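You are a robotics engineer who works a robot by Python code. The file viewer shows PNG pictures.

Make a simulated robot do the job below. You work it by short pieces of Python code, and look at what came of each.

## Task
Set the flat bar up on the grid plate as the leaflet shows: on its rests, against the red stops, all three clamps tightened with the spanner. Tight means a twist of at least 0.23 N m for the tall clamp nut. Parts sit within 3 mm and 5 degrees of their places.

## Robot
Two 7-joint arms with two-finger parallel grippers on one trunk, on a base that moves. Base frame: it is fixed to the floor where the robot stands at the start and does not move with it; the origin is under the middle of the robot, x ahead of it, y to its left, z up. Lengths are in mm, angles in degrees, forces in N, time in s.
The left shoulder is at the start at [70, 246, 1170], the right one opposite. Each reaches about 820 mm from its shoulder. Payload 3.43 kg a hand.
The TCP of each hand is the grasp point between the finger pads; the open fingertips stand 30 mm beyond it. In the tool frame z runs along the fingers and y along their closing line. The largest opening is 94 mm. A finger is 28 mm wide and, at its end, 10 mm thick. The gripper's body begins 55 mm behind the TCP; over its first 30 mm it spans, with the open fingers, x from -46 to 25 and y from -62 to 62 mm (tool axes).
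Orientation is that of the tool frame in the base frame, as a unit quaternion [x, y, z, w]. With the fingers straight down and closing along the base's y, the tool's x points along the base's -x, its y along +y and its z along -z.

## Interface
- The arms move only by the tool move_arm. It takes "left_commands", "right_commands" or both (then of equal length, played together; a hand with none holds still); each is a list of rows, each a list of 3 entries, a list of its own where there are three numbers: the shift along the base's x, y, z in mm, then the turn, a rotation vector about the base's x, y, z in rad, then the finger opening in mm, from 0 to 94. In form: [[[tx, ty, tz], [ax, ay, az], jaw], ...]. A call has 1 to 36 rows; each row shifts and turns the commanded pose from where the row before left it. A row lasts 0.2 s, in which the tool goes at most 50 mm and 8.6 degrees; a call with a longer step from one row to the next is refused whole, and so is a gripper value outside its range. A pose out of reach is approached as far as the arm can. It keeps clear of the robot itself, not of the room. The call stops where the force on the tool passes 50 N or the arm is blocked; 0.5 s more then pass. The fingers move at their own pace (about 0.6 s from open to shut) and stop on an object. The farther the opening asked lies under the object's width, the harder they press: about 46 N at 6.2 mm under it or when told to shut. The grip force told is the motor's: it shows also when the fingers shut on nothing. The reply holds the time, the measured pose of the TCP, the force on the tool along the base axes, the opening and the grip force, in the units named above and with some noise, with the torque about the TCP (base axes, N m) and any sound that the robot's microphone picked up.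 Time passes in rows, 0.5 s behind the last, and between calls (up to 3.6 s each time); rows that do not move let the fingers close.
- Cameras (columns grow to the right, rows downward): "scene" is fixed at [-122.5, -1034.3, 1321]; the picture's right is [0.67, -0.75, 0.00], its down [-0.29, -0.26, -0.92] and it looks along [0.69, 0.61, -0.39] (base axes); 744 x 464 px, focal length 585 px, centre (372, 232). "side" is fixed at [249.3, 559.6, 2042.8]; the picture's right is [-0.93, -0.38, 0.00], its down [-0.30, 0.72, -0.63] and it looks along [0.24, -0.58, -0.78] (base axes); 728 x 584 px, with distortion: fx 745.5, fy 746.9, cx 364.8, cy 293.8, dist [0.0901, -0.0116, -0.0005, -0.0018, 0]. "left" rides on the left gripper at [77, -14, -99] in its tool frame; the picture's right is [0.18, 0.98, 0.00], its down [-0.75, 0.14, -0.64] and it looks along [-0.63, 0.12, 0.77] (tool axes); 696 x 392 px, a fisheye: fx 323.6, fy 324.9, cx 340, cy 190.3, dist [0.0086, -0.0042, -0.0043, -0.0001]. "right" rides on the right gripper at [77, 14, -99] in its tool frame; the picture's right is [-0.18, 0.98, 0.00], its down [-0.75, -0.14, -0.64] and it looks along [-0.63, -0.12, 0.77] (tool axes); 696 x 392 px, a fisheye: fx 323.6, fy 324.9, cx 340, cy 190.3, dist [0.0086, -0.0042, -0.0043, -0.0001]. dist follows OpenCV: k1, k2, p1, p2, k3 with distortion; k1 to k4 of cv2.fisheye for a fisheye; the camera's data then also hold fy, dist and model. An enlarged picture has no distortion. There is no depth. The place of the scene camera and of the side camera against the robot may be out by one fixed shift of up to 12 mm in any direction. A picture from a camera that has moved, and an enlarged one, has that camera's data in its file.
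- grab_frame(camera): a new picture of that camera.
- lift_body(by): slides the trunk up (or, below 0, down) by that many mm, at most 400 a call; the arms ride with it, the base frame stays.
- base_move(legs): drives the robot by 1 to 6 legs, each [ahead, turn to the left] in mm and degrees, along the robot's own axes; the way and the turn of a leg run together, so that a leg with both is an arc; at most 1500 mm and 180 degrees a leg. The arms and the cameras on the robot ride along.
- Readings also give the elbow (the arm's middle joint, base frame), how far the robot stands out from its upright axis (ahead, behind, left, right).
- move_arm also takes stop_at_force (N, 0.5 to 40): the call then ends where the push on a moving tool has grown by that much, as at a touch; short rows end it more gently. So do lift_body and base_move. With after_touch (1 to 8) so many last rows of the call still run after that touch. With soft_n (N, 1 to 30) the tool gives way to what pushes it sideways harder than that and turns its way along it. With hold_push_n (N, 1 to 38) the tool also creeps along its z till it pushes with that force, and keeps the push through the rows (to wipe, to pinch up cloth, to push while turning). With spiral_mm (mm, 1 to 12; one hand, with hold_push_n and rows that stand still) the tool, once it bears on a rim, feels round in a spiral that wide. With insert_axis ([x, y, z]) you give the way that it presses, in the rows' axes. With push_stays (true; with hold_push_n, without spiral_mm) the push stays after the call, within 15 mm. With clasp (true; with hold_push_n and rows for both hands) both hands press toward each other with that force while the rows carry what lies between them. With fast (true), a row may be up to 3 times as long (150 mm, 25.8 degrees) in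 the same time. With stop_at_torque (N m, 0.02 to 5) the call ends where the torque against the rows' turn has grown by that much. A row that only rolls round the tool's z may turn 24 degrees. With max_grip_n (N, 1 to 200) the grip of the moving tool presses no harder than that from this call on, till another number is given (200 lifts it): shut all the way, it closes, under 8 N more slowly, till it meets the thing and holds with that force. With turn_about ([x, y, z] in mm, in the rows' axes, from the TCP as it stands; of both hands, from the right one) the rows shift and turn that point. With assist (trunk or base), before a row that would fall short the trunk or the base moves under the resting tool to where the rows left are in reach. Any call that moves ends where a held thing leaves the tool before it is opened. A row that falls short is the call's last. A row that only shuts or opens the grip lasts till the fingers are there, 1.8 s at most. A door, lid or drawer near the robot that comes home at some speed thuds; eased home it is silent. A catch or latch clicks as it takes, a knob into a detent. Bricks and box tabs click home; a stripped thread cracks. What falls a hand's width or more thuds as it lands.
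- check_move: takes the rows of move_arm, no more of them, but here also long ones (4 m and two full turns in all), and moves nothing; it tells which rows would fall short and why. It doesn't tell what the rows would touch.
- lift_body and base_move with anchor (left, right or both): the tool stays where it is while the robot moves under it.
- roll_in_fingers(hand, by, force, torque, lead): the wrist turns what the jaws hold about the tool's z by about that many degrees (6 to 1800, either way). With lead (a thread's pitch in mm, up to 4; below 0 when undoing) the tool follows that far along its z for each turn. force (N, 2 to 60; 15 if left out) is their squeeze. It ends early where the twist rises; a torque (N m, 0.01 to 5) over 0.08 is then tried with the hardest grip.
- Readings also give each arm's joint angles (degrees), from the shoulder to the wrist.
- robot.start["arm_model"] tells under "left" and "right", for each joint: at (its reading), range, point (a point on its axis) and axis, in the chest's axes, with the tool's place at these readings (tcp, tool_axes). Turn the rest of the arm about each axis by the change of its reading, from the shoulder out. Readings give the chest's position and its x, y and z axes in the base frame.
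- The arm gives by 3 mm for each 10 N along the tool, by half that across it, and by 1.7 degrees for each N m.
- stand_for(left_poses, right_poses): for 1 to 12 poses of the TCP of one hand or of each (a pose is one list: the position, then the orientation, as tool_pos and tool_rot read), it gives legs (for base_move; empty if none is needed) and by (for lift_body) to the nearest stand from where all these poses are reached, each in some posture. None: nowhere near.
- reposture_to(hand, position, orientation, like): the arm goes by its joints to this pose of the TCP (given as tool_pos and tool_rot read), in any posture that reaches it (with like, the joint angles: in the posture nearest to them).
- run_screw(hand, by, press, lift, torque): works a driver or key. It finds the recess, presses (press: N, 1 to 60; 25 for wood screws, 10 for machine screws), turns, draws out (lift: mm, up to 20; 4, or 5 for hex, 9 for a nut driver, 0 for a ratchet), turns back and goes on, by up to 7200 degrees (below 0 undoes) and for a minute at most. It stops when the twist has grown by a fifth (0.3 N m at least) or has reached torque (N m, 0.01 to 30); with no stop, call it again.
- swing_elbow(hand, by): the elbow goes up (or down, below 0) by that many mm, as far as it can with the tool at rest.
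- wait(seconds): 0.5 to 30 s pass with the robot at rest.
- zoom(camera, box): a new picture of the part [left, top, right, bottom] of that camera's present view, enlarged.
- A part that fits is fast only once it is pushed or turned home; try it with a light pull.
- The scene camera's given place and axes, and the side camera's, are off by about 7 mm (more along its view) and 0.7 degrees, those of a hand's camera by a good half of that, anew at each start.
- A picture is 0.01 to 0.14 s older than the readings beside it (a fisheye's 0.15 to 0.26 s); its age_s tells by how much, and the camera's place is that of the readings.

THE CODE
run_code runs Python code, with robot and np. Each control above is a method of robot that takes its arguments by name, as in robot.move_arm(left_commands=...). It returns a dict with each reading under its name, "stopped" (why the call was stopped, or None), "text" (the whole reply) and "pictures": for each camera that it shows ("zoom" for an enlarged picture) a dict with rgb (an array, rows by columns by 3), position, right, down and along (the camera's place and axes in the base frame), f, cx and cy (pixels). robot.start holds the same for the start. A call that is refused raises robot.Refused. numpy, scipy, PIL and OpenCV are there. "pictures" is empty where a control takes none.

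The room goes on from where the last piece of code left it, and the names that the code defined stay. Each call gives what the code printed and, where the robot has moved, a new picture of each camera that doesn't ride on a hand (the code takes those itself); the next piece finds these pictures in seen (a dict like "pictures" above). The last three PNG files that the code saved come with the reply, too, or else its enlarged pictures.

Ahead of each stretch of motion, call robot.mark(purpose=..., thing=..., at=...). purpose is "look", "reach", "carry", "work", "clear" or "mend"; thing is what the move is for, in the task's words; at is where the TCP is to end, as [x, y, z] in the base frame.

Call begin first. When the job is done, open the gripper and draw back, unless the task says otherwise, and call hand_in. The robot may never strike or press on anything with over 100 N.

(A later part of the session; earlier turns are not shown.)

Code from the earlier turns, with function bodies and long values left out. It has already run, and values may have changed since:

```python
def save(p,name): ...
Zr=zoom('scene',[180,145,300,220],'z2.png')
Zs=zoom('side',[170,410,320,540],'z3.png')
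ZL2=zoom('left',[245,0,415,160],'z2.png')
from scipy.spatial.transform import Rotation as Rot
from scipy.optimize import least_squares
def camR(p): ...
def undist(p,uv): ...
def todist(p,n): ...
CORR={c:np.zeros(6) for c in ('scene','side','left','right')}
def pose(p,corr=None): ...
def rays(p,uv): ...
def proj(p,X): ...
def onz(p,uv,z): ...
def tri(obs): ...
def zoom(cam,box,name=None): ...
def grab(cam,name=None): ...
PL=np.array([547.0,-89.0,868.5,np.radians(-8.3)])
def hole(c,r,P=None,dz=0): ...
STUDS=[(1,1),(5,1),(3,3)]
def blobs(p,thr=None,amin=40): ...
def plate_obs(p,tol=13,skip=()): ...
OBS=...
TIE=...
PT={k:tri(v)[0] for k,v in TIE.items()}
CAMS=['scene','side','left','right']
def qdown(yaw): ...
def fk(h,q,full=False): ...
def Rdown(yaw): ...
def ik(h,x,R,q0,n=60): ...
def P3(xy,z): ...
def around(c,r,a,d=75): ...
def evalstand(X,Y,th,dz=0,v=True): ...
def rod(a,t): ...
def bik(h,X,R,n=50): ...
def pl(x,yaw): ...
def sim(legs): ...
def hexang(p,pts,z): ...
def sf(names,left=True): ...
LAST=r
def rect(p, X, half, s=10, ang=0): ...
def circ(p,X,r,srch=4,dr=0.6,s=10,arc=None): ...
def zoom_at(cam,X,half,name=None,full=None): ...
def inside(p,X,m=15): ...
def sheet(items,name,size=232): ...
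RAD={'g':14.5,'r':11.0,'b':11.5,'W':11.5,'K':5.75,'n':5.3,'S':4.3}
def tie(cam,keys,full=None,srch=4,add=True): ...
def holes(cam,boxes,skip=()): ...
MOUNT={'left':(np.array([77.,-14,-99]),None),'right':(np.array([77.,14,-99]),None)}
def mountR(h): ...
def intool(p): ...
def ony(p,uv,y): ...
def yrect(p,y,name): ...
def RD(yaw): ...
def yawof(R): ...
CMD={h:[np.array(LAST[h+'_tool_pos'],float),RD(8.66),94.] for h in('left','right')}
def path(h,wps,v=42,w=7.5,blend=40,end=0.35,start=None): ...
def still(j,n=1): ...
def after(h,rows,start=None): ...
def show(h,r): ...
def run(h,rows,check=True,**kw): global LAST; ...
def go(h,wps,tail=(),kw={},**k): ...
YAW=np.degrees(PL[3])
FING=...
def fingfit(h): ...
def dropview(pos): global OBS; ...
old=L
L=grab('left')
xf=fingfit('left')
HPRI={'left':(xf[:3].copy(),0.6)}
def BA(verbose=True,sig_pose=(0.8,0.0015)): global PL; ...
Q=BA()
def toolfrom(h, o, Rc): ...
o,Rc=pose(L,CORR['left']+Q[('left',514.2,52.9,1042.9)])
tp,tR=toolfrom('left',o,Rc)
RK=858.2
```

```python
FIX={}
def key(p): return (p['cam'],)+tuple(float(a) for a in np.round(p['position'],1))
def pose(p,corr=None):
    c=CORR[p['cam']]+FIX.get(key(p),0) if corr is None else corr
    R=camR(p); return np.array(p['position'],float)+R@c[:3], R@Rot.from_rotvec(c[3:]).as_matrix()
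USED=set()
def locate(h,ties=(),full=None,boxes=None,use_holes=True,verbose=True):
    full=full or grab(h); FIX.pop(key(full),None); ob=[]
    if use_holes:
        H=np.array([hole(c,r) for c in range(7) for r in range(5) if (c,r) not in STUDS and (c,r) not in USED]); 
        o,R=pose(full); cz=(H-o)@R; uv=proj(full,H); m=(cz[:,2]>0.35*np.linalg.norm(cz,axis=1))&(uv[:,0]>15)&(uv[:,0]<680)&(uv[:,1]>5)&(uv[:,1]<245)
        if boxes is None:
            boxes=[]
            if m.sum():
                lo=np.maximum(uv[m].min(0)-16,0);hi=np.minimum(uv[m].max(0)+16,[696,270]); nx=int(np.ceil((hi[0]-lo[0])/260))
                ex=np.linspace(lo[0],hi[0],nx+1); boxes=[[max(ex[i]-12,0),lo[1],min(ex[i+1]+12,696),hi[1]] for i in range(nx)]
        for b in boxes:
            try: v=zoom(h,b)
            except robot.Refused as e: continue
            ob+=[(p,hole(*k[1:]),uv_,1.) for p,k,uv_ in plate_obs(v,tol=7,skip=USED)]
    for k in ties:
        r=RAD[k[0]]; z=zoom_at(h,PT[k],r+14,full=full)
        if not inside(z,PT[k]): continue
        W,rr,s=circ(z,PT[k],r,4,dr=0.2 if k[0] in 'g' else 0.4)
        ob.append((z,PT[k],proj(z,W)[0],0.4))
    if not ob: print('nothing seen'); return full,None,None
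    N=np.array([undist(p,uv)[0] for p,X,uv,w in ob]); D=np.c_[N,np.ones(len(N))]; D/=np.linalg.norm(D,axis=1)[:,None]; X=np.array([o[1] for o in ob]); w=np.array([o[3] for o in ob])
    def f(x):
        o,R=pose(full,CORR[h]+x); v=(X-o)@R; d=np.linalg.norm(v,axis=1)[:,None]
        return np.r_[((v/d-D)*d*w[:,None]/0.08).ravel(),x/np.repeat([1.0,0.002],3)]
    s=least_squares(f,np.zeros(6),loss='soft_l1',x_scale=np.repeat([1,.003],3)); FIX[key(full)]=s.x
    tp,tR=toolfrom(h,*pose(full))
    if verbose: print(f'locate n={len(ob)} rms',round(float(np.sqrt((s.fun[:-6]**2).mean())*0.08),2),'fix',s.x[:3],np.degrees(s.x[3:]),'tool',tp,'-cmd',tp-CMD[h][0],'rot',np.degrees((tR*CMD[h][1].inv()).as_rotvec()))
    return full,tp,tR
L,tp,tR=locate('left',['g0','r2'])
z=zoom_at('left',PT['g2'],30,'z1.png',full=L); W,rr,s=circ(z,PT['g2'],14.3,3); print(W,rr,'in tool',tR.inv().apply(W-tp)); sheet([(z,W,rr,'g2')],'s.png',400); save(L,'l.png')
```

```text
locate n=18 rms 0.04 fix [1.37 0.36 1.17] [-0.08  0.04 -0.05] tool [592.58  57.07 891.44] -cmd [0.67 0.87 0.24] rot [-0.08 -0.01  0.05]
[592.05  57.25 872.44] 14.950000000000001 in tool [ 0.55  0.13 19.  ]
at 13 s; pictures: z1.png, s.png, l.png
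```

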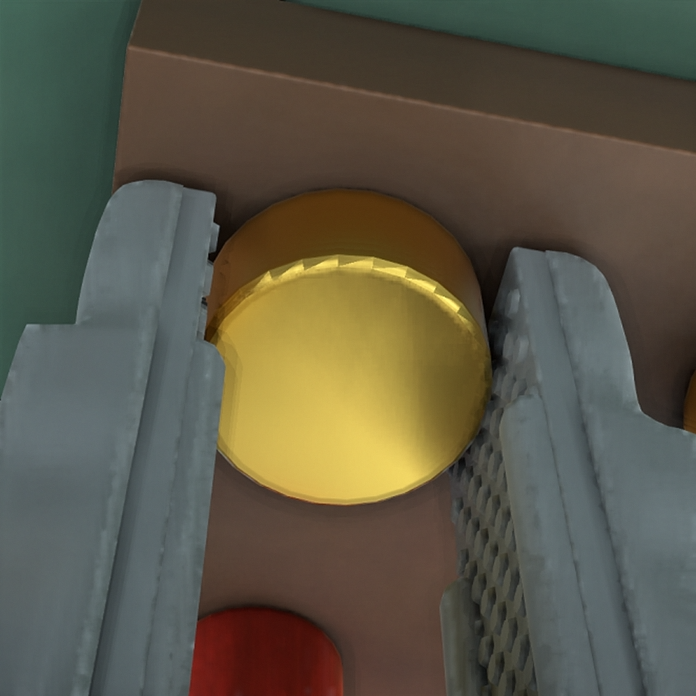

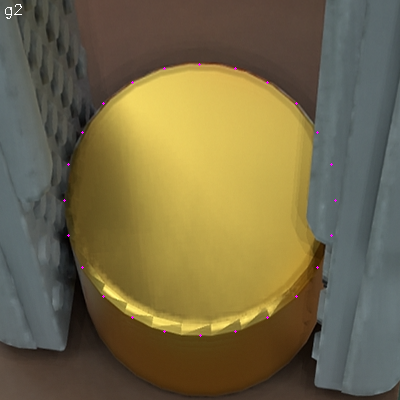

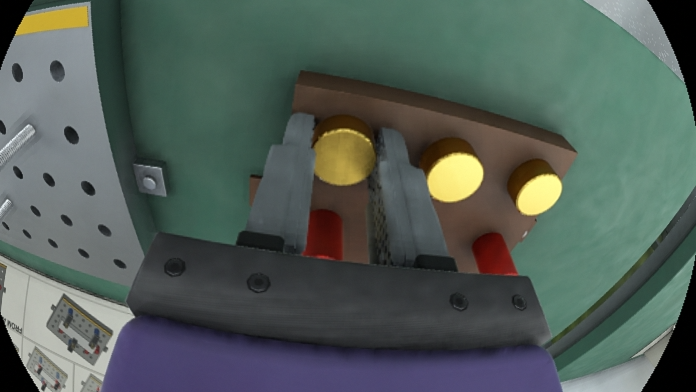

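```python
CMD['left'][0]=tp.copy()
def mark(p,t,at): robot.mark(purpose=p,thing=t,at=[round(float(v),1) for v in at])
T=hole(5,2); mark('carry','rests',P3(T,PL[2]+33))
c=CMD['left'][0]
rows=[[[0,0,5],[0,0,0],23.],[[0,0,12],[0,0,0],23.]]
rows+=path('left',[(P3(c,965),None,None),(P3(hole(-0.5,2),965),None,None),(P3(T,955),None,None),(P3(T,920),None,None)],start=after('left',rows),blend=[35,50,25])+still(23)
r=run('left',rows)
L,tp,tR=locate('left'); save(L,'l.png')
zc=zoom_at('scene',tp-[0,0,35],45,'z1.png'); z=zoom_at('left',tp-[0,0,25],30,'z2.png',full=L)
```

```text
t=16.0 left pos [ 596.9 -302.8  920.9] err [0.52 0.13 0.9 ] rot err [-0.12 -0.11  0.06] yaw -8.0 F [0.8, 0.2, -1.1] T [-0.02, 0.0, 0.0] gap 28.6 grip 44.6 | stopped: None
   q [129.6, -14.2, 41.1, 91.8, -19.2, -52.7, 59.5] chest z 1170.1 ["left joints allow a turn about the tool's z of: [270.0, -10.0]"]
locate n=28 rms 0.13 fix [-0.8  -0.34  1.  ] [0.09 0.09 0.  ] tool [ 597.2  -303.24  921.8 ] -cmd [ 0.81 -0.31  1.8 ] rot [-0.06  0.01  0.01]
at 16 s; pictures: scene, side, l.png, z1.png, z2.png
```

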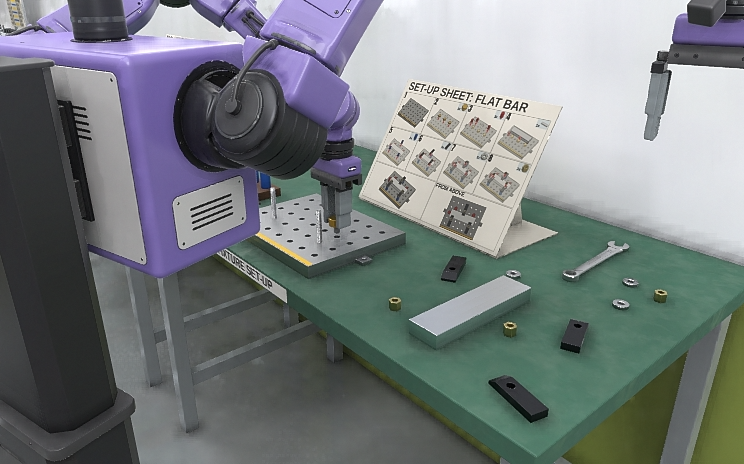

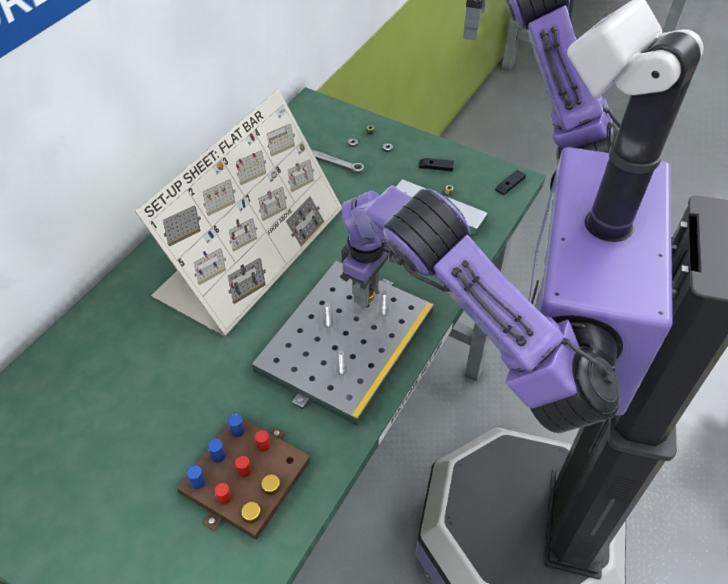

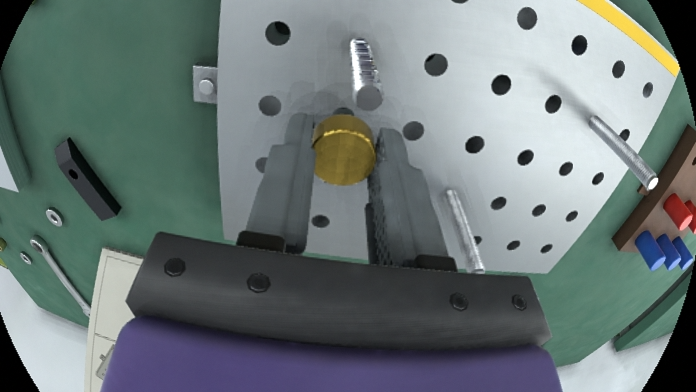

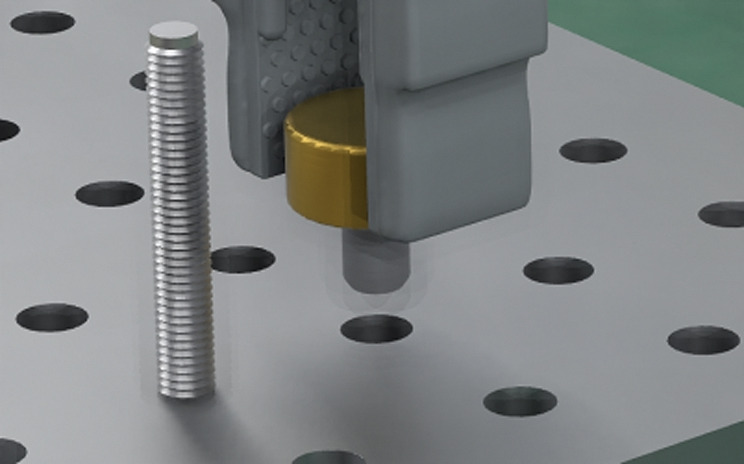

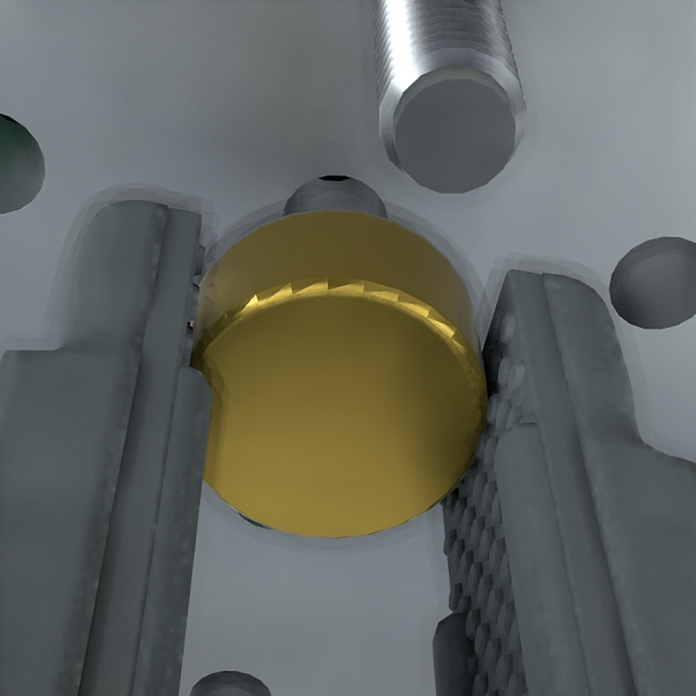

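```python
CMD['left'][0]=tp.copy()
def down(h,target,step=5.,first=None,j=None):
    c=CMD[h][0];d=np.array(target,float)-c; n=max(1,int(np.ceil(abs(d[2])/step))); j=CMD[h][2] if j is None else j
    return [[[float(d[0]) if i==0 else 0.,float(d[1]) if i==0 else 0.,float(d[2]/n)],[0,0,0],float(j)] for i in range(n)]
r=run('left',down('left',P3(T,PL[2]+33.2-1.5)+[0.3,-0.1,0]),stop_at_force=8)
L,tp,tR=locate('left')
zc=zoom_at('scene',tp-[0,0,25],45,'z1.png')
```

```text
t=18.2 left pos [ 597.7 -302.5  896.5] err [1.02 0.53 1.6 ] rot err [-0.12 -0.11  0.06] yaw -8.0 F [1.5, -1.7, 0.8] T [-0.02, -0.04, -0.01] gap 28.6 grip 45.1 | stopped: stopped in row 6 (left hand): the force on the tool changed by as much as was asked; the commanded pose now lies on the row's line, as far along as the tool got
   q [125.3, -14.2, 40.8, 91.0, -24.6, -50.9, 61.9] chest z 1170.8 ["left joints allow a turn about the tool's z of: [270.0, -20.0]", "stopped in row 6 (left hand): the force on the tool changed by as much as was asked; the commanded pose now lies on the row's line, as far along as the tool got"]
locate n=22 rms 0.15 fix [-0.32 -0.22 -0.74] [-0.02  0.11  0.09] tool [ 596.62 -303.18  896.52] -cmd [-1.08 -0.68  0.02] rot [-0.1  -0.14  0.01]
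at 18 s; pictures: scene, side, z1.png
```

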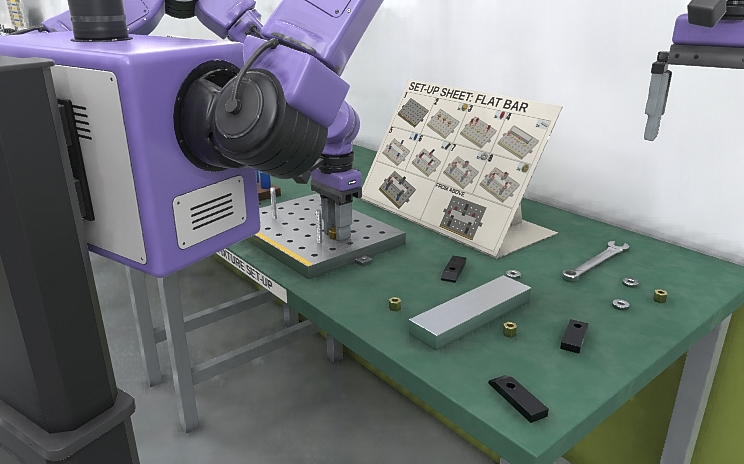

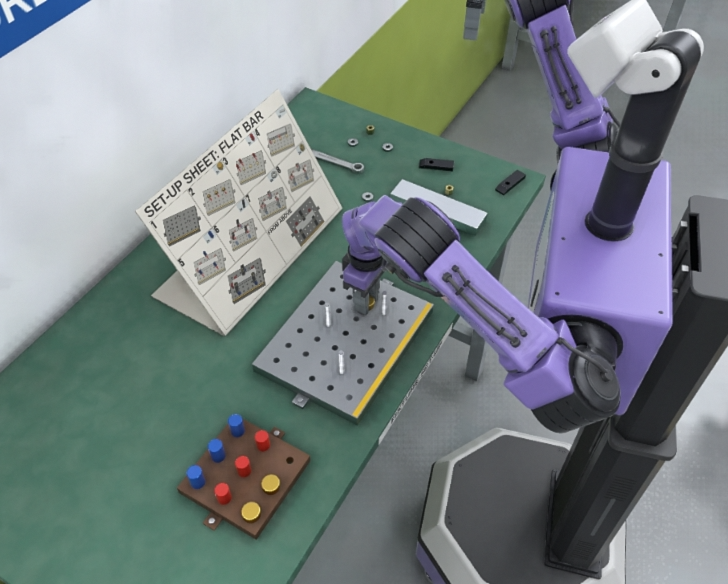

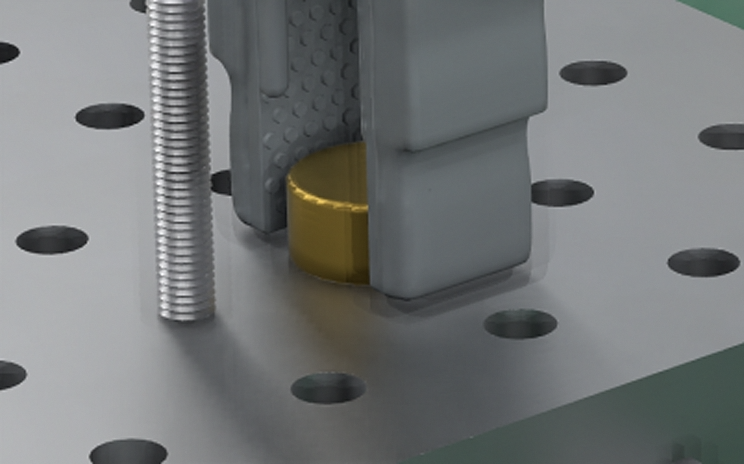

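```python
CMD['left'][0]=tp.copy(); USED.add((5,2))
DIA={'g':30,'r':23,'b':24}; HT={'g':14.2,'r':33.3,'b':39.5}; GZ={'g':33,'r':45,'b':51}   # TCP height over the seat plane
NAME={'g':'rests','r':'red stops','b':'heel posts'}
def release(h,j,thing,at):
    mark('clear',thing,at); return still(j)
def fetch(k,jopen,zup,zt,via=None):
    h='left'; t=k[0]; c=CMD[h][0]; G=P3(PT[k],RK+GZ[t]); o=DIA[t]+12
    mark('reach',NAME[t],G)
    rows=still(jopen)
    wps=[(P3(c,zup),None,jopen)]+([(via,None,o)] if via is not None else [])+[(P3(G,zt),YAW,o),(G,YAW,o)]
    rows+=path(h,wps,start=after(h,rows),blend=[30]+([50] if via is not None else [])+[30],end=0.25)+still(DIA[t]-7)
    r=run(h,rows); return r
def pegintool(L,tp,tR,k):
    t=k[0]; X=tp+tR.apply([0,0,GZ[t]-HT[t]]); z=zoom_at('left',X,28,full=L)
    return z,X
r=fetch('g1',40,968,945,via=P3(hole(0,2),972))
L,tp,tR=locate('left',['g0','r1']); save(L,'l.png')
z=zoom_at('left',PT['g1'],30,full=L); W,rr,s=circ(z,PT['g1']-[0,0,.4],14.9,3,dr=0.2); OFF=tR.inv().apply(W-tp); print(W-PT['g1'],rr,'in tool',OFF); sheet([(z,W,rr,'g1')],'s.png',300)
```

```text
t=22.6 left pos [599.1 111.8 891.1] err [-0.3   0.81 -0.1 ] rot err [-0.33  0.14  0.06] yaw -8.0 F [0.4, -1.6, -0.1] T [-0.02, 0.01, 0.04] gap 28.9 grip 28.4 | stopped: None
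   q [132.3, 41.8, 14.8, 100.6, -43.4, -54.8, 22.5] chest z 1171.6 ["left joints allow a turn about the tool's z of: [210.0, -220.0]"]
locate n=9 rms 0.05 fix [-0.55 -0.16  2.04] [ 0.    0.09 -0.09] tool [599.09 111.42 891.22] -cmd [-0.32  0.43  0.02] rot [-0.33  0.07 -0.09]
[ 0.75  0.3  -0.4 ] 14.85 in tool [-1.08  0.13 19.26]
at 23 s; pictures: scene, side, l.png, s.png
```

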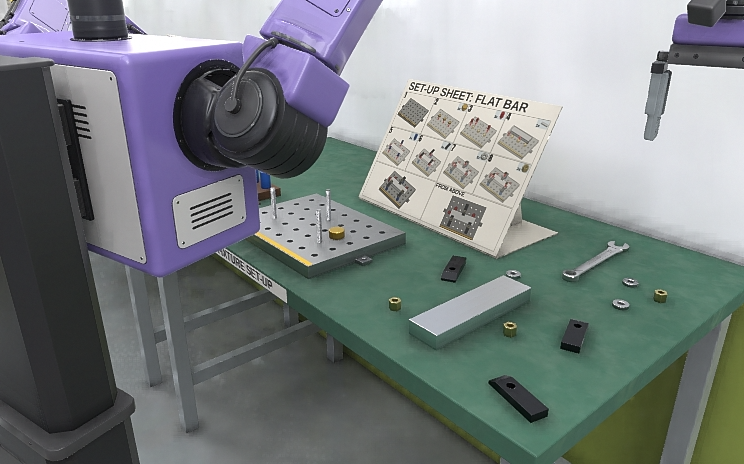

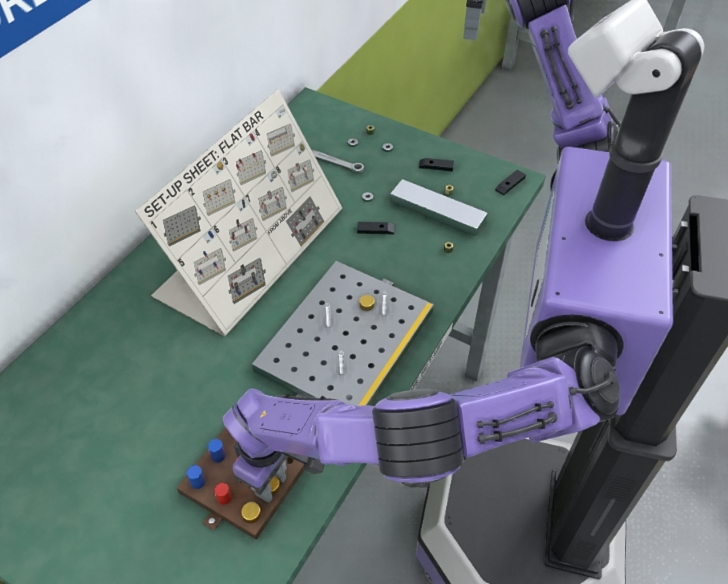

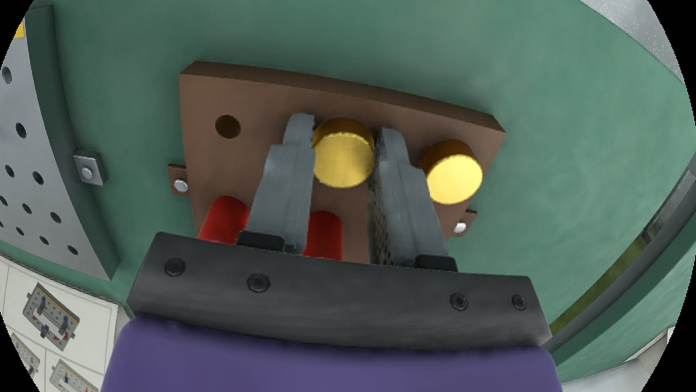

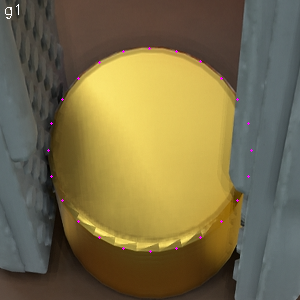

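```python
def place(k,c_,r_,OFF,zup,via=None,zt=None,hov=23):
    h='left'; t=k[0]; c=CMD[h][0]; j=CMD[h][2]; seat=PL[2]+GZ[t]
    off=RD(YAW).apply([OFF[0],OFF[1],0]); T=P3(hole(c_,r_),seat)-off
    mark('carry',NAME[t],T)
    rows=[[[0,0,5],[0,0,0],j],[[0,0,12],[0,0,0],j]]
    wps=[(P3(c,zup),None,None)]+([(via,None,None)] if via is not None else [])+[(P3(T,zt or zup-10),YAW,None),(T+[0,0,hov],YAW,None)]
    rows+=path(h,wps,start=after(h,rows),blend=[35]+([50] if via is not None else [])+[25])+still(j)
    run(h,rows)
    L,tp,tR=locate(h)
    assert np.linalg.norm(tp-CMD[h][0])<4
    CMD[h][0]=tp.copy()
    T=P3(hole(c_,r_),seat)-tR.apply([OFF[0],OFF[1],GZ[t]+10])*[1,1,0]
    r=run(h,down(h,T-[0,0,1.6]),stop_at_force=8)
    L,tp,tR=locate(h); CMD[h][0]=tp.copy(); print('seat error z',round(tp[2]-seat,2),'xy',(tp-T)[:2]); return tp[2]-seat
def held(k,ties):
    t=k[0]; L,tp,tR=locate('left',ties); CMD['left'][0]=tp.copy()
    z=zoom_at('left',PT[k],28,full=L); W,rr,s=circ(z,PT[k]-[0,0,.4],DIA[t]/2-0.1,3,dr=0.2); OFF=tR.inv().apply(W-tp); print(k,W-PT[k],round(rr,2),'in tool',OFF); sheet([(z,W,rr,k)],'s.png',300); return OFF
CMD['left'][0]=tp.copy()
e=place('g1',3,2,OFF,965,via=P3(hole(-0.5,2),965))
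zc=zoom_at('scene',hole(3,2),60,'z1.png')
```

```text
t=26.0 left pos [ 607.3 -223.   918.6] err [ 0.74  0.71 -0.6 ] rot err [-0.11  0.12  0.06] yaw -8.0 F [1.0, 0.1, -0.9] T [-0.03, -0.01, 0.02] gap 28.6 grip 44.7 | stopped: None
   q [129.3, -2.1, 37.4, 99.3, -27.3, -50.8, 55.7] chest z 1171.6 ["left joints allow a turn about the tool's z of: [260.0, -70.0]"]
locate n=19 rms 0.02 fix [-1.03 -0.17  0.11] [ 0.07  0.06 -0.01] tool [ 606.71 -222.82  920.08] -cmd [0.15 0.89 0.89] rot [-0.15  0.16  0.03]
t=27.7 left pos [ 608.1 -223.3  897. ] err [1.42 0.3  2.4 ] rot err [-0.12 -0.11  0.06] yaw -8.0 F [0.1, 0.7, 6.4] T [-0.01, 0.05, 0.01] gap 28.6 grip 45.4 | stopped: None
   q [126.7, -4.0, 35.8, 98.2, -28.8, -47.8, 55.3] chest z 1170.5 ["left joints allow a turn about the tool's z of: [260.0, -70.0]"]
locate n=18 rms 0.11 fix [-0.43 -1.2   1.24] [ 0.   -0.06  0.03] tool [ 606.26 -224.03  896.43] -cmd [-0.42 -0.43  1.83] rot [-0.08 -0.04  0.  ]
seat error z 0.23 xy [-0.42 -0.43]
at 28 s; pictures: scene, side, z1.png
```

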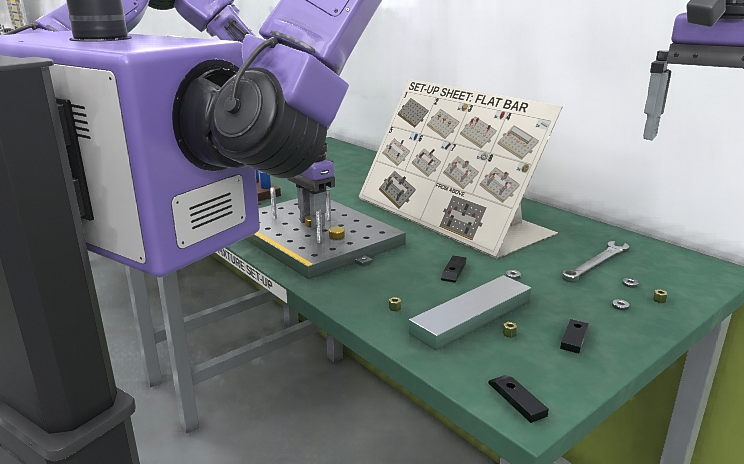

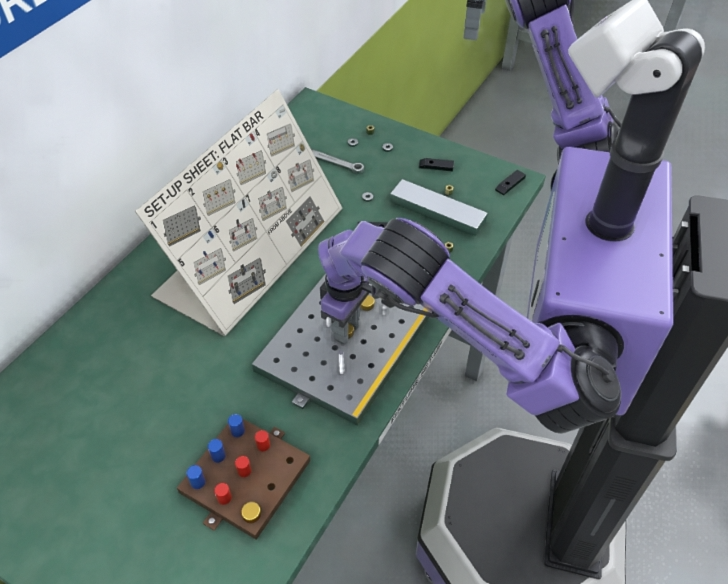

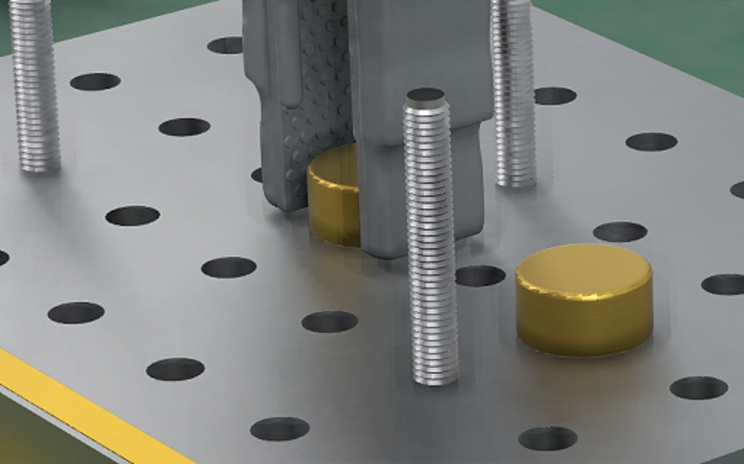

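```python
def unload(h):
    F=np.array(LAST[h+'_ft_force']); 
    if F[2]>2: CMD[h][0][2]-=0.3*(F[2]+0.5)
unload('left'); USED.add((3,2))
r=fetch('g0',40,968,945,via=P3(hole(0,2),972))
OFF=held('g0',['r0','r1'])
assert abs(OFF[0])<3 and abs(OFF[1])<1 and 27<r['left_finger_gap']<31
e=place('g0',1,2,OFF,962)
zc=zoom_at('side',hole(2,2),90,'z1.png')
```

```text
t=33.0 left pos [607.1 165.9 891.4] err [-0.26  0.86  0.2 ] rot err [0.24 0.1  0.06] yaw -8.0 F [0.0, 1.4, 0.5] T [0.05, 0.02, -0.01] gap 28.9 grip 45.1 | stopped: None
   q [130.3, 45.4, 14.4, 92.8, -40.9, -58.3, 14.9] chest z 1170.4 ["left joints allow a turn about the tool's z of: [200.0, -220.0]"]
locate n=4 rms 0.32 fix [ 0.04  0.38 -0.77] [-0.04  0.12 -0.09] tool [606.4  165.36 890.62] -cmd [-0.96  0.32 -0.58] rot [ 0.07 -0.06  0.05]
g0 [-0.25  0.45 -0.4 ] 14.95 in tool [-0.67  0.2  18.54]
t=36.2 left pos [ 621.4 -147.1  920. ] err [ 3.17 -2.47  0.8 ] rot err [ 0.11 -0.01  0.06] yaw -8.0 F [-0.5, 0.6, -1.1] T [-0.02, -0.05, -0.03] gap 28.9 grip 45.1 | stopped: None
   q [129.8, 7.7, 32.1, 102.1, -30.8, -50.8, 48.6] chest z 1172.6 ["left joints allow a turn about the tool's z of: [250.0, -120.0]"]
locate n=26 rms 0.11 fix [-0.21 -0.09  1.2 ] [ 0.13  0.09 -0.11] tool [ 619.54 -146.33  919.48] -cmd [ 1.31 -1.7   0.28] rot [0.   0.1  0.01]
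t=37.7 left pos [ 619.4 -144.   896.9] err [1.09 0.63 2.3 ] rot err [ 0.1  -0.24 -0.06] yaw -8.1 F [2.3, 0.0, 1.5] T [-0.01, -0.1, 0.0] gap 28.9 grip 45.3 | stopped: None
   q [127.3, 6.3, 30.4, 101.7, -33.0, -47.0, 48.3] chest z 1172.5 ["left joints allow a turn about the tool's z of: [250.0, -120.0]"]
locate n=26 rms 0.07 fix [ 0.99  1.99 -0.99] [ 0.05 -0.03 -0.03] tool [ 618.32 -144.72  897.38] -cmd [ 0.02 -0.08  2.78] rot [ 0.01 -0.1   0.  ]
seat error z 1.18 xy [ 0.02 -0.08]
at 38 s; pictures: scene, side, s.png, z1.png
```

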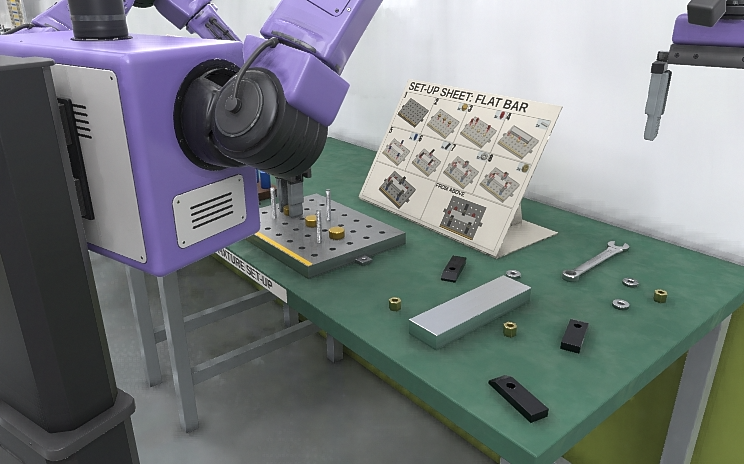

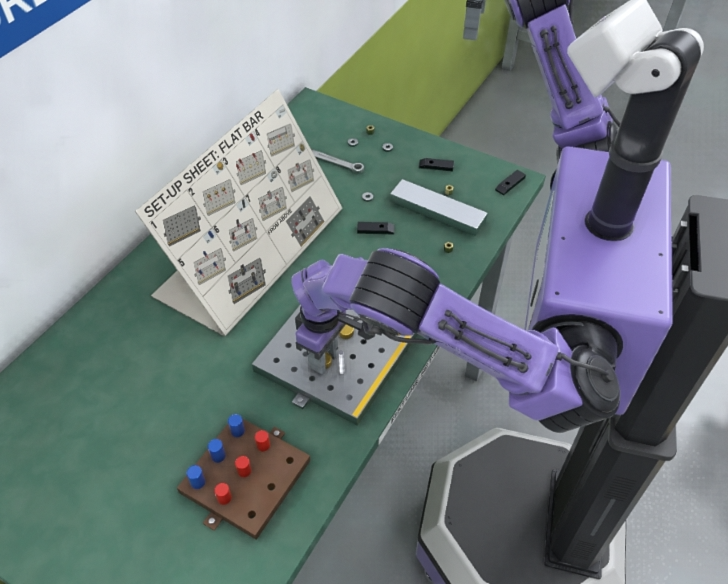

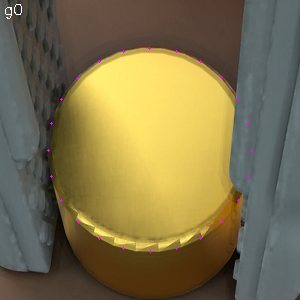

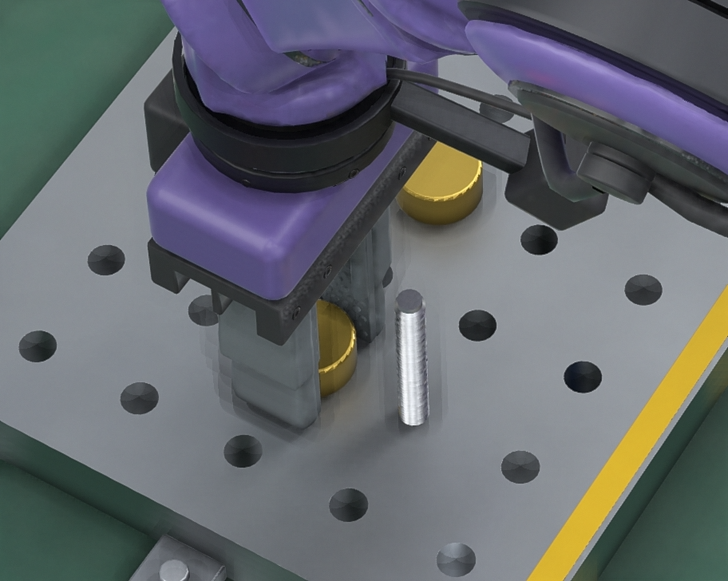

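```python
CMD['left'][0][2]=896.2; USED.add((1,2)); GZ.update(r=49,b=54)
def place(k,c_,r_,OFF,zup,via=None,zt=None,hov=23):
    h='left'; t=k[0]; c=CMD[h][0]; j=CMD[h][2]; gz=OFF[2]-0.4+HT[t]; seat=PL[2]+gz
    off=RD(YAW).apply([OFF[0],OFF[1],0]); T=P3(hole(c_,r_),seat)-off
    mark('carry',NAME[t],T)
    rows=[[[0,0,5],[0,0,0],j],[[0,0,12],[0,0,0],j]]
    wps=[(P3(c,zup),None,None)]+([(via,None,None)] if via is not None else [])+[(P3(T,zt or zup-10),YAW,None),(T+[0,0,hov],YAW,None)]
    rows+=path(h,wps,start=after(h,rows),blend=[35]+([50] if via is not None else [])+[30],end=0.2)+still(j)
    run(h,rows)
    L,tp,tR=locate(h)
    assert np.linalg.norm(tp-CMD[h][0])<4
    CMD[h][0]=tp.copy()
    T=P3(hole(c_,r_),seat)-tR.apply([OFF[0],OFF[1],gz+10])*[1,1,0]
    r=run(h,down(h,T-[0,0,3]),stop_at_force=6)
    L,tp,tR=locate(h); CMD[h][0]=tp.copy(); unload(h); print('seat error z',round(tp[2]-seat,2),'xy',(tp-T)[:2]); return tp[2]-seat
r=fetch('r2',40,966,962)
OFF=held('r2',['r0','r1'])
assert abs(OFF[0])<3 and abs(OFF[1])<1 and 20<r['left_finger_gap']<25
e=place('r2',5,3,OFF,1003,zt=1003)
zc=zoom_at('scene',hole(4,3),70,'z1.png')
```

```text
t=41.0 left pos [645.5  49.6 903.9] err [-0.65  1.09 -3.3 ] rot err [-0.01 -0.11  0.06] yaw -8.0 F [-0.3, 0.7, 0.2] T [0.03, 0.01, -0.01] gap 22.0 grip 44.7 | stopped: None
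   q [127.0, 31.1, 22.2, 94.6, -36.6, -56.7, 27.5] chest z 1172.1 ["left joints allow a turn about the tool's z of: [220.0, -200.0]"]
locate n=13 rms 0.04 fix [ 0.5  -1.44  1.25] [-0.02 -0.1  -0.1 ] tool [645.4   49.34 904.21] -cmd [-0.75  0.83 -2.99] rot [-0.14 -0.07  0.05]
r2 [ 0.25  0.7  -0.4 ] 11.55 in tool [-0.99  0.05 13.12]
t=44.8 left pos [ 637.1 -308.   933.2] err [2.1  0.47 0.98] rot err [-0.13 -0.22  0.06] yaw -8.0 F [1.1, 0.4, -0.9] T [0.05, 0.0, 0.01] gap 22.0 grip 44.8 | stopped: None
   q [125.5, -14.6, 41.0, 81.8, -16.7, -59.9, 57.6] chest z 1171.8 ["left joints allow a turn about the tool's z of: [270.0, -20.0]"]
locate n=24 rms 0.05 fix [-0.1   0.1  -0.83] [0.12 0.01 0.04] tool [ 634.69 -308.66  933.9 ] -cmd [-0.3  -0.19  1.68] rot [-0.11 -0.08  0.01]
t=46.8 left pos [ 634.9 -306.8  911. ] err [-0.02  1.57  4.78] rot err [-0.13 -0.22  0.06] yaw -8.0 F [-0.4, -0.6, -1.9] T [0.0, -0.01, -0.01] gap 22.0 grip 45.0 | stopped: stopped in row 6 (left hand): the force on the tool changed by as much as was asked; the commanded pose now lies on the row's line, as far along as the tool got
   q [121.0, -13.7, 41.9, 81.0, -22.6, -59.2, 60.3] chest z 1170.5 ["left joints allow a turn about the tool's z of: [260.0, -30.0]", "stopped in row 6 (left hand): the force on the tool changed by as much as was asked; the commanded pose now lies on the row's line, as far along as the tool got"]
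locate n=28 rms 0.05 fix [ 0.39 -0.65 -0.76] [ 0.17  0.07 -0.  ] tool [ 634.84 -307.72  909.29] -cmd [-0.06 -0.92 -1.71] rot [-0.03 -0.02  0.03]
seat error z 0.07 xy [-0.08  0.64]
at 47 s; pictures: scene, side, s.png, z1.png
```

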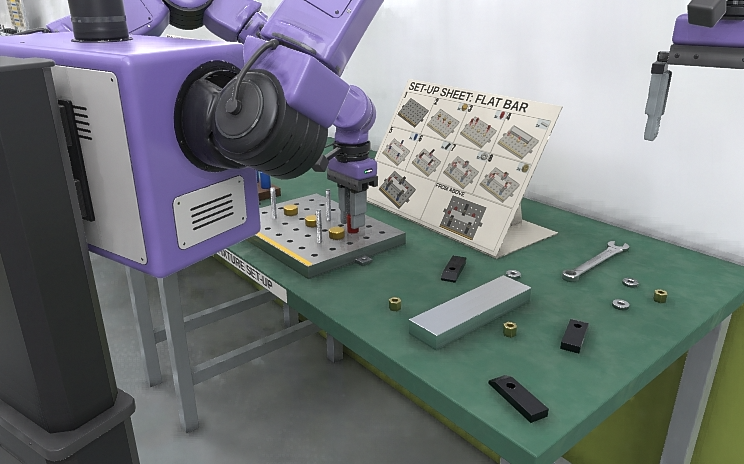

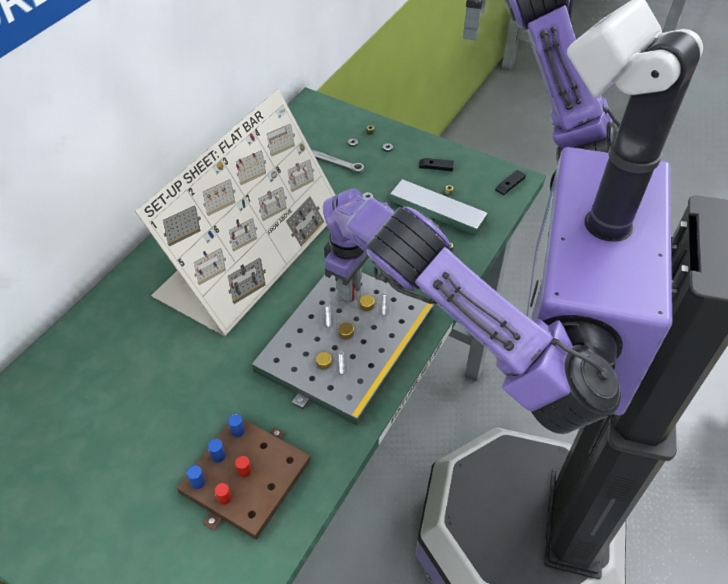

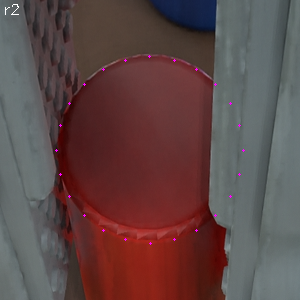

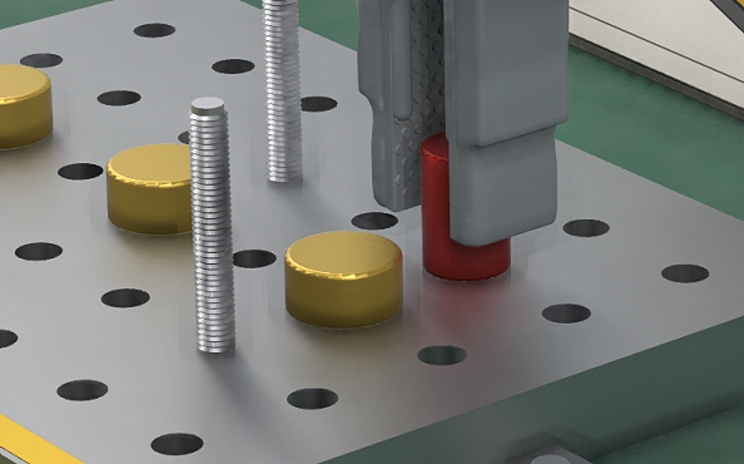

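```python
USED.add((5,3))
r=fetch('r1',34,985,965,via=P3(hole(1,3),985))
OFF=held('r1',['r0','b0'])
assert abs(OFF[0])<3 and abs(OFF[1])<1 and 20<r['left_finger_gap']<25
e=place('r1',1,3,OFF,975,zt=972)
zc=zoom_at('side',hole(1,3),70,'z1.png')
```

```text
t=51.4 left pos [653.7 103.4 908. ] err [-0.15  0.31  0.8 ] rot err [ 0.02  0.23 -0.05] yaw -8.1 F [-0.6, 1.1, 0.4] T [0.02, -0.04, -0.02] gap 22.0 grip 45.3 | stopped: None
   q [125.2, 37.3, 23.5, 88.3, -36.7, -62.7, 22.3] chest z 1168.2 ["left joints allow a turn about the tool's z of: [210.0, -210.0]"]
locate n=11 rms 0.22 fix [-0.06  0.4   2.05] [ 0.16 -0.03 -0.04] tool [654.16 102.82 907.49] -cmd [ 0.31 -0.27  0.29] rot [-0.01  0.21  0.06]
r1 [ 0.2  -0.25 -0.4 ] 11.45 in tool [ 0.05  0.01 16.42]
t=54.3 left pos [ 660.8 -148.   936.9] err [2.23 2.18 1.38] rot err [ 0.02  0.23 -0.05] yaw -8.1 F [-1.4, -0.3, -1.3] T [0.0, 0.01, 0.03] gap 22.0 grip 45.0 | stopped: None
   q [126.0, 8.1, 35.5, 91.9, -27.6, -59.9, 47.6] chest z 1169.7 ["left joints allow a turn about the tool's z of: [250.0, -140.0]"]
locate n=22 rms 0.05 fix [-0.36  1.2  -0.67] [ 0.05 -0.   -0.06] tool [ 660.01 -149.77  937.88] -cmd [1.43 0.41 2.36] rot [0.06 0.29 0.1 ]
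t=56.3 left pos [ 659.3 -150.8  913.1] err [ 0.42 -0.56  3.58] rot err [ 0.12  0.11 -0.05] yaw -8.1 F [2.9, 2.1, -2.1] T [0.1, -0.08, 0.01] gap 22.0 grip 44.9 | stopped: stopped in row 6 (left hand): the force on the tool changed by as much as was asked; the commanded pose now lies on the row's line, as far along as the tool got
   q [123.9, 6.5, 34.1, 91.7, -29.3, -56.4, 47.4] chest z 1169.5 ["left joints allow a turn about the tool's z of: [250.0, -130.0]", "stopped in row 6 (left hand): the force on the tool changed by as much as was asked; the commanded pose now lies on the row's line, as far along as the tool got"]
locate n=19 rms 0.04 fix [-1.39  0.41  0.86] [ 0.02  0.06 -0.07] tool [ 657.92 -150.68  912.97] -cmd [-1.38  0.12 -0.13] rot [0.21 0.18 0.05]
seat error z 0.44 xy [-0.96 -0.44]
at 56 s; pictures: scene, side, s.png, z1.png
```

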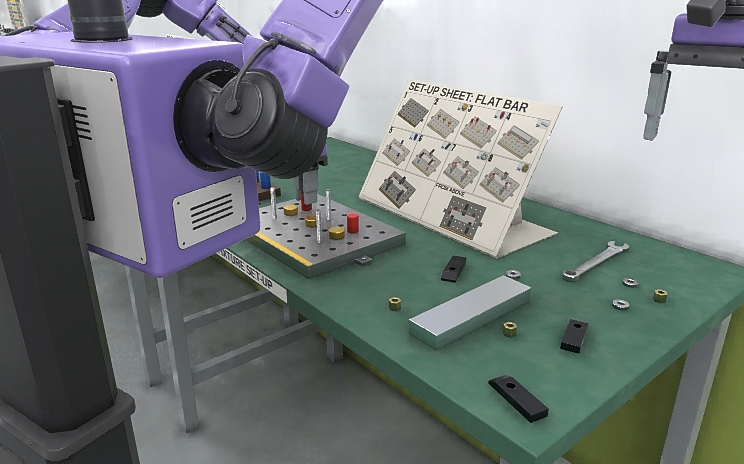

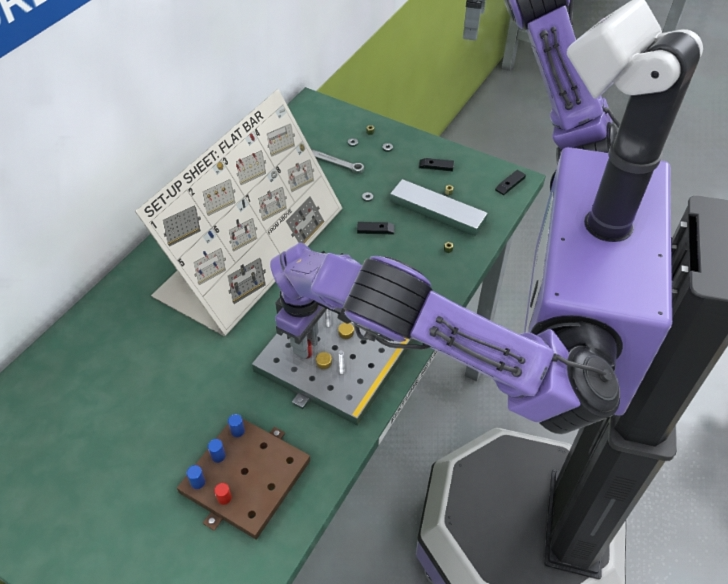

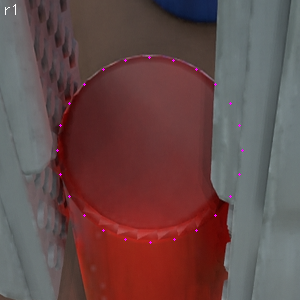

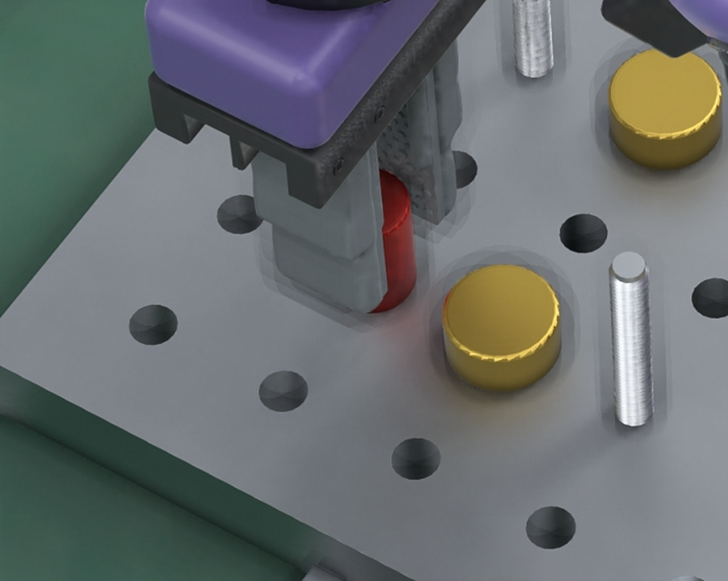

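```python
def place(k,c_,r_,OFF,zup,via=None,zt=None,hov=23):
    h='left'; t=k[0]; c=CMD[h][0]; j=CMD[h][2]; gz=OFF[2]-0.4+HT[t]; seat=PL[2]+gz
    off=RD(YAW).apply([OFF[0],OFF[1],0]); T=P3(hole(c_,r_),seat)-off
    mark('carry',NAME[t],T)
    rows=[[[0,0,5],[0,0,0],j],[[0,0,12],[0,0,0],j]]
    wps=[(P3(c,zup),None,None)]+([(via,None,None)] if via is not None else [])+[(P3(T,zt or zup-10),YAW,None),(T+[0,0,hov],YAW,None)]
    rows+=path(h,wps,start=after(h,rows),blend=[35]+([50] if via is not None else [])+[30],end=0.2)+still(j,2)
    run(h,rows)
    L,tp,tR=locate(h)
    assert np.linalg.norm(tp-CMD[h][0])<4
    CMD[h][0]=tp.copy()
    T=P3(hole(c_,r_),seat)-tR.apply([OFF[0],OFF[1],gz+10])*[1,1,0]
    r=run(h,down(h,T-[0,0,3]),stop_at_force=6)
    L,tp,tR=locate(h); CMD[h][0]=tp.copy(); unload(h); print('seat error z',round(tp[2]-seat,2),'xy',(tp-T)[:2]); return tp[2]-seat
USED.add((1,3))
r=fetch('r0',34,965,962)
OFF=held('r0',['b0','b1','b2'])
assert abs(OFF[0])<3 and abs(OFF[1])<1 and 20<r['left_finger_gap']<25 and OFF[2]>13
e=place('r0',0,2,OFF,968,zt=970)
zc=zoom_at('side',hole(1,2),70,'z1.png')
```

```text
t=59.9 left pos [662.7 158.  906.9] err [ 1.08  0.73 -0.3 ] rot err [ 0.01  0.11 -0.05] yaw -8.1 F [-0.6, 0.0, 0.2] T [0.0, 0.01, -0.01] gap 21.8 grip 29.0 | stopped: None
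   q [122.0, 40.2, 23.3, 79.8, -33.9, -65.6, 14.1] chest z 1171.9 ["left joints allow a turn about the tool's z of: [200.0, -210.0]"]
locate n=4 rms 0.06 fix [-0.72  0.3   1.69] [-0.02 -0.04  0.  ] tool [662.67 157.17 906.01] -cmd [ 1.05 -0.1  -1.19] rot [ 0.04 -0.01 -0.05]
r0 [ 1.   0.  -0.4] 11.2 in tool [ 0.06  0.08 14.99]
t=62.8 left pos [ 624.4 -103.9  936.1] err [-0.21  1.12  2.02] rot err [ 0.01  0.11 -0.05] yaw -8.1 F [0.0, -0.7, -1.3] T [-0.02, -0.01, 0.0] gap 22.1 grip 44.7 | stopped: None
   q [132.1, 15.0, 30.7, 103.6, -32.0, -54.5, 45.7] chest z 1169.7 ["left joints allow a turn about the tool's z of: [250.0, -160.0]"]
locate n=25 rms 0.05 fix [0.23 0.45 0.16] [ 0.01  0.04 -0.08] tool [ 623.44 -104.09  936.41] -cmd [-1.17  0.93  2.32] rot [0.01 0.11 0.01]
t=64.9 left pos [ 625.7 -105.1  912. ] err [ 0.98 -0.08  3.92] rot err [ 0.01  0.11 -0.05] yaw -8.1 F [0.8, -0.1, -1.5] T [0.08, -0.01, -0.01] gap 22.1 grip 45.1 | stopped: stopped in row 6 (left hand): the force on the tool changed by as much as was asked; the commanded pose now lies on the row's line, as far along as the tool got
   q [128.6, 13.9, 30.2, 102.3, -34.8, -51.8, 46.1] chest z 1169.8 ["left joints allow a turn about the tool's z of: [250.0, -150.0]", "stopped in row 6 (left hand): the force on the tool changed by as much as was asked; the commanded pose now lies on the row's line, as far along as the tool got"]
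locate n=24 rms 0.06 fix [-1.42  0.75  0.48] [ 0.08  0.01 -0.06] tool [ 624.86 -105.43  911.48] -cmd [-0.84 -0.33 -0.52] rot [0.11 0.16 0.02]
seat error z 0.4 xy [ 0.14 -0.41]
at 65 s; pictures: scene, side, s.png, z1.png
```

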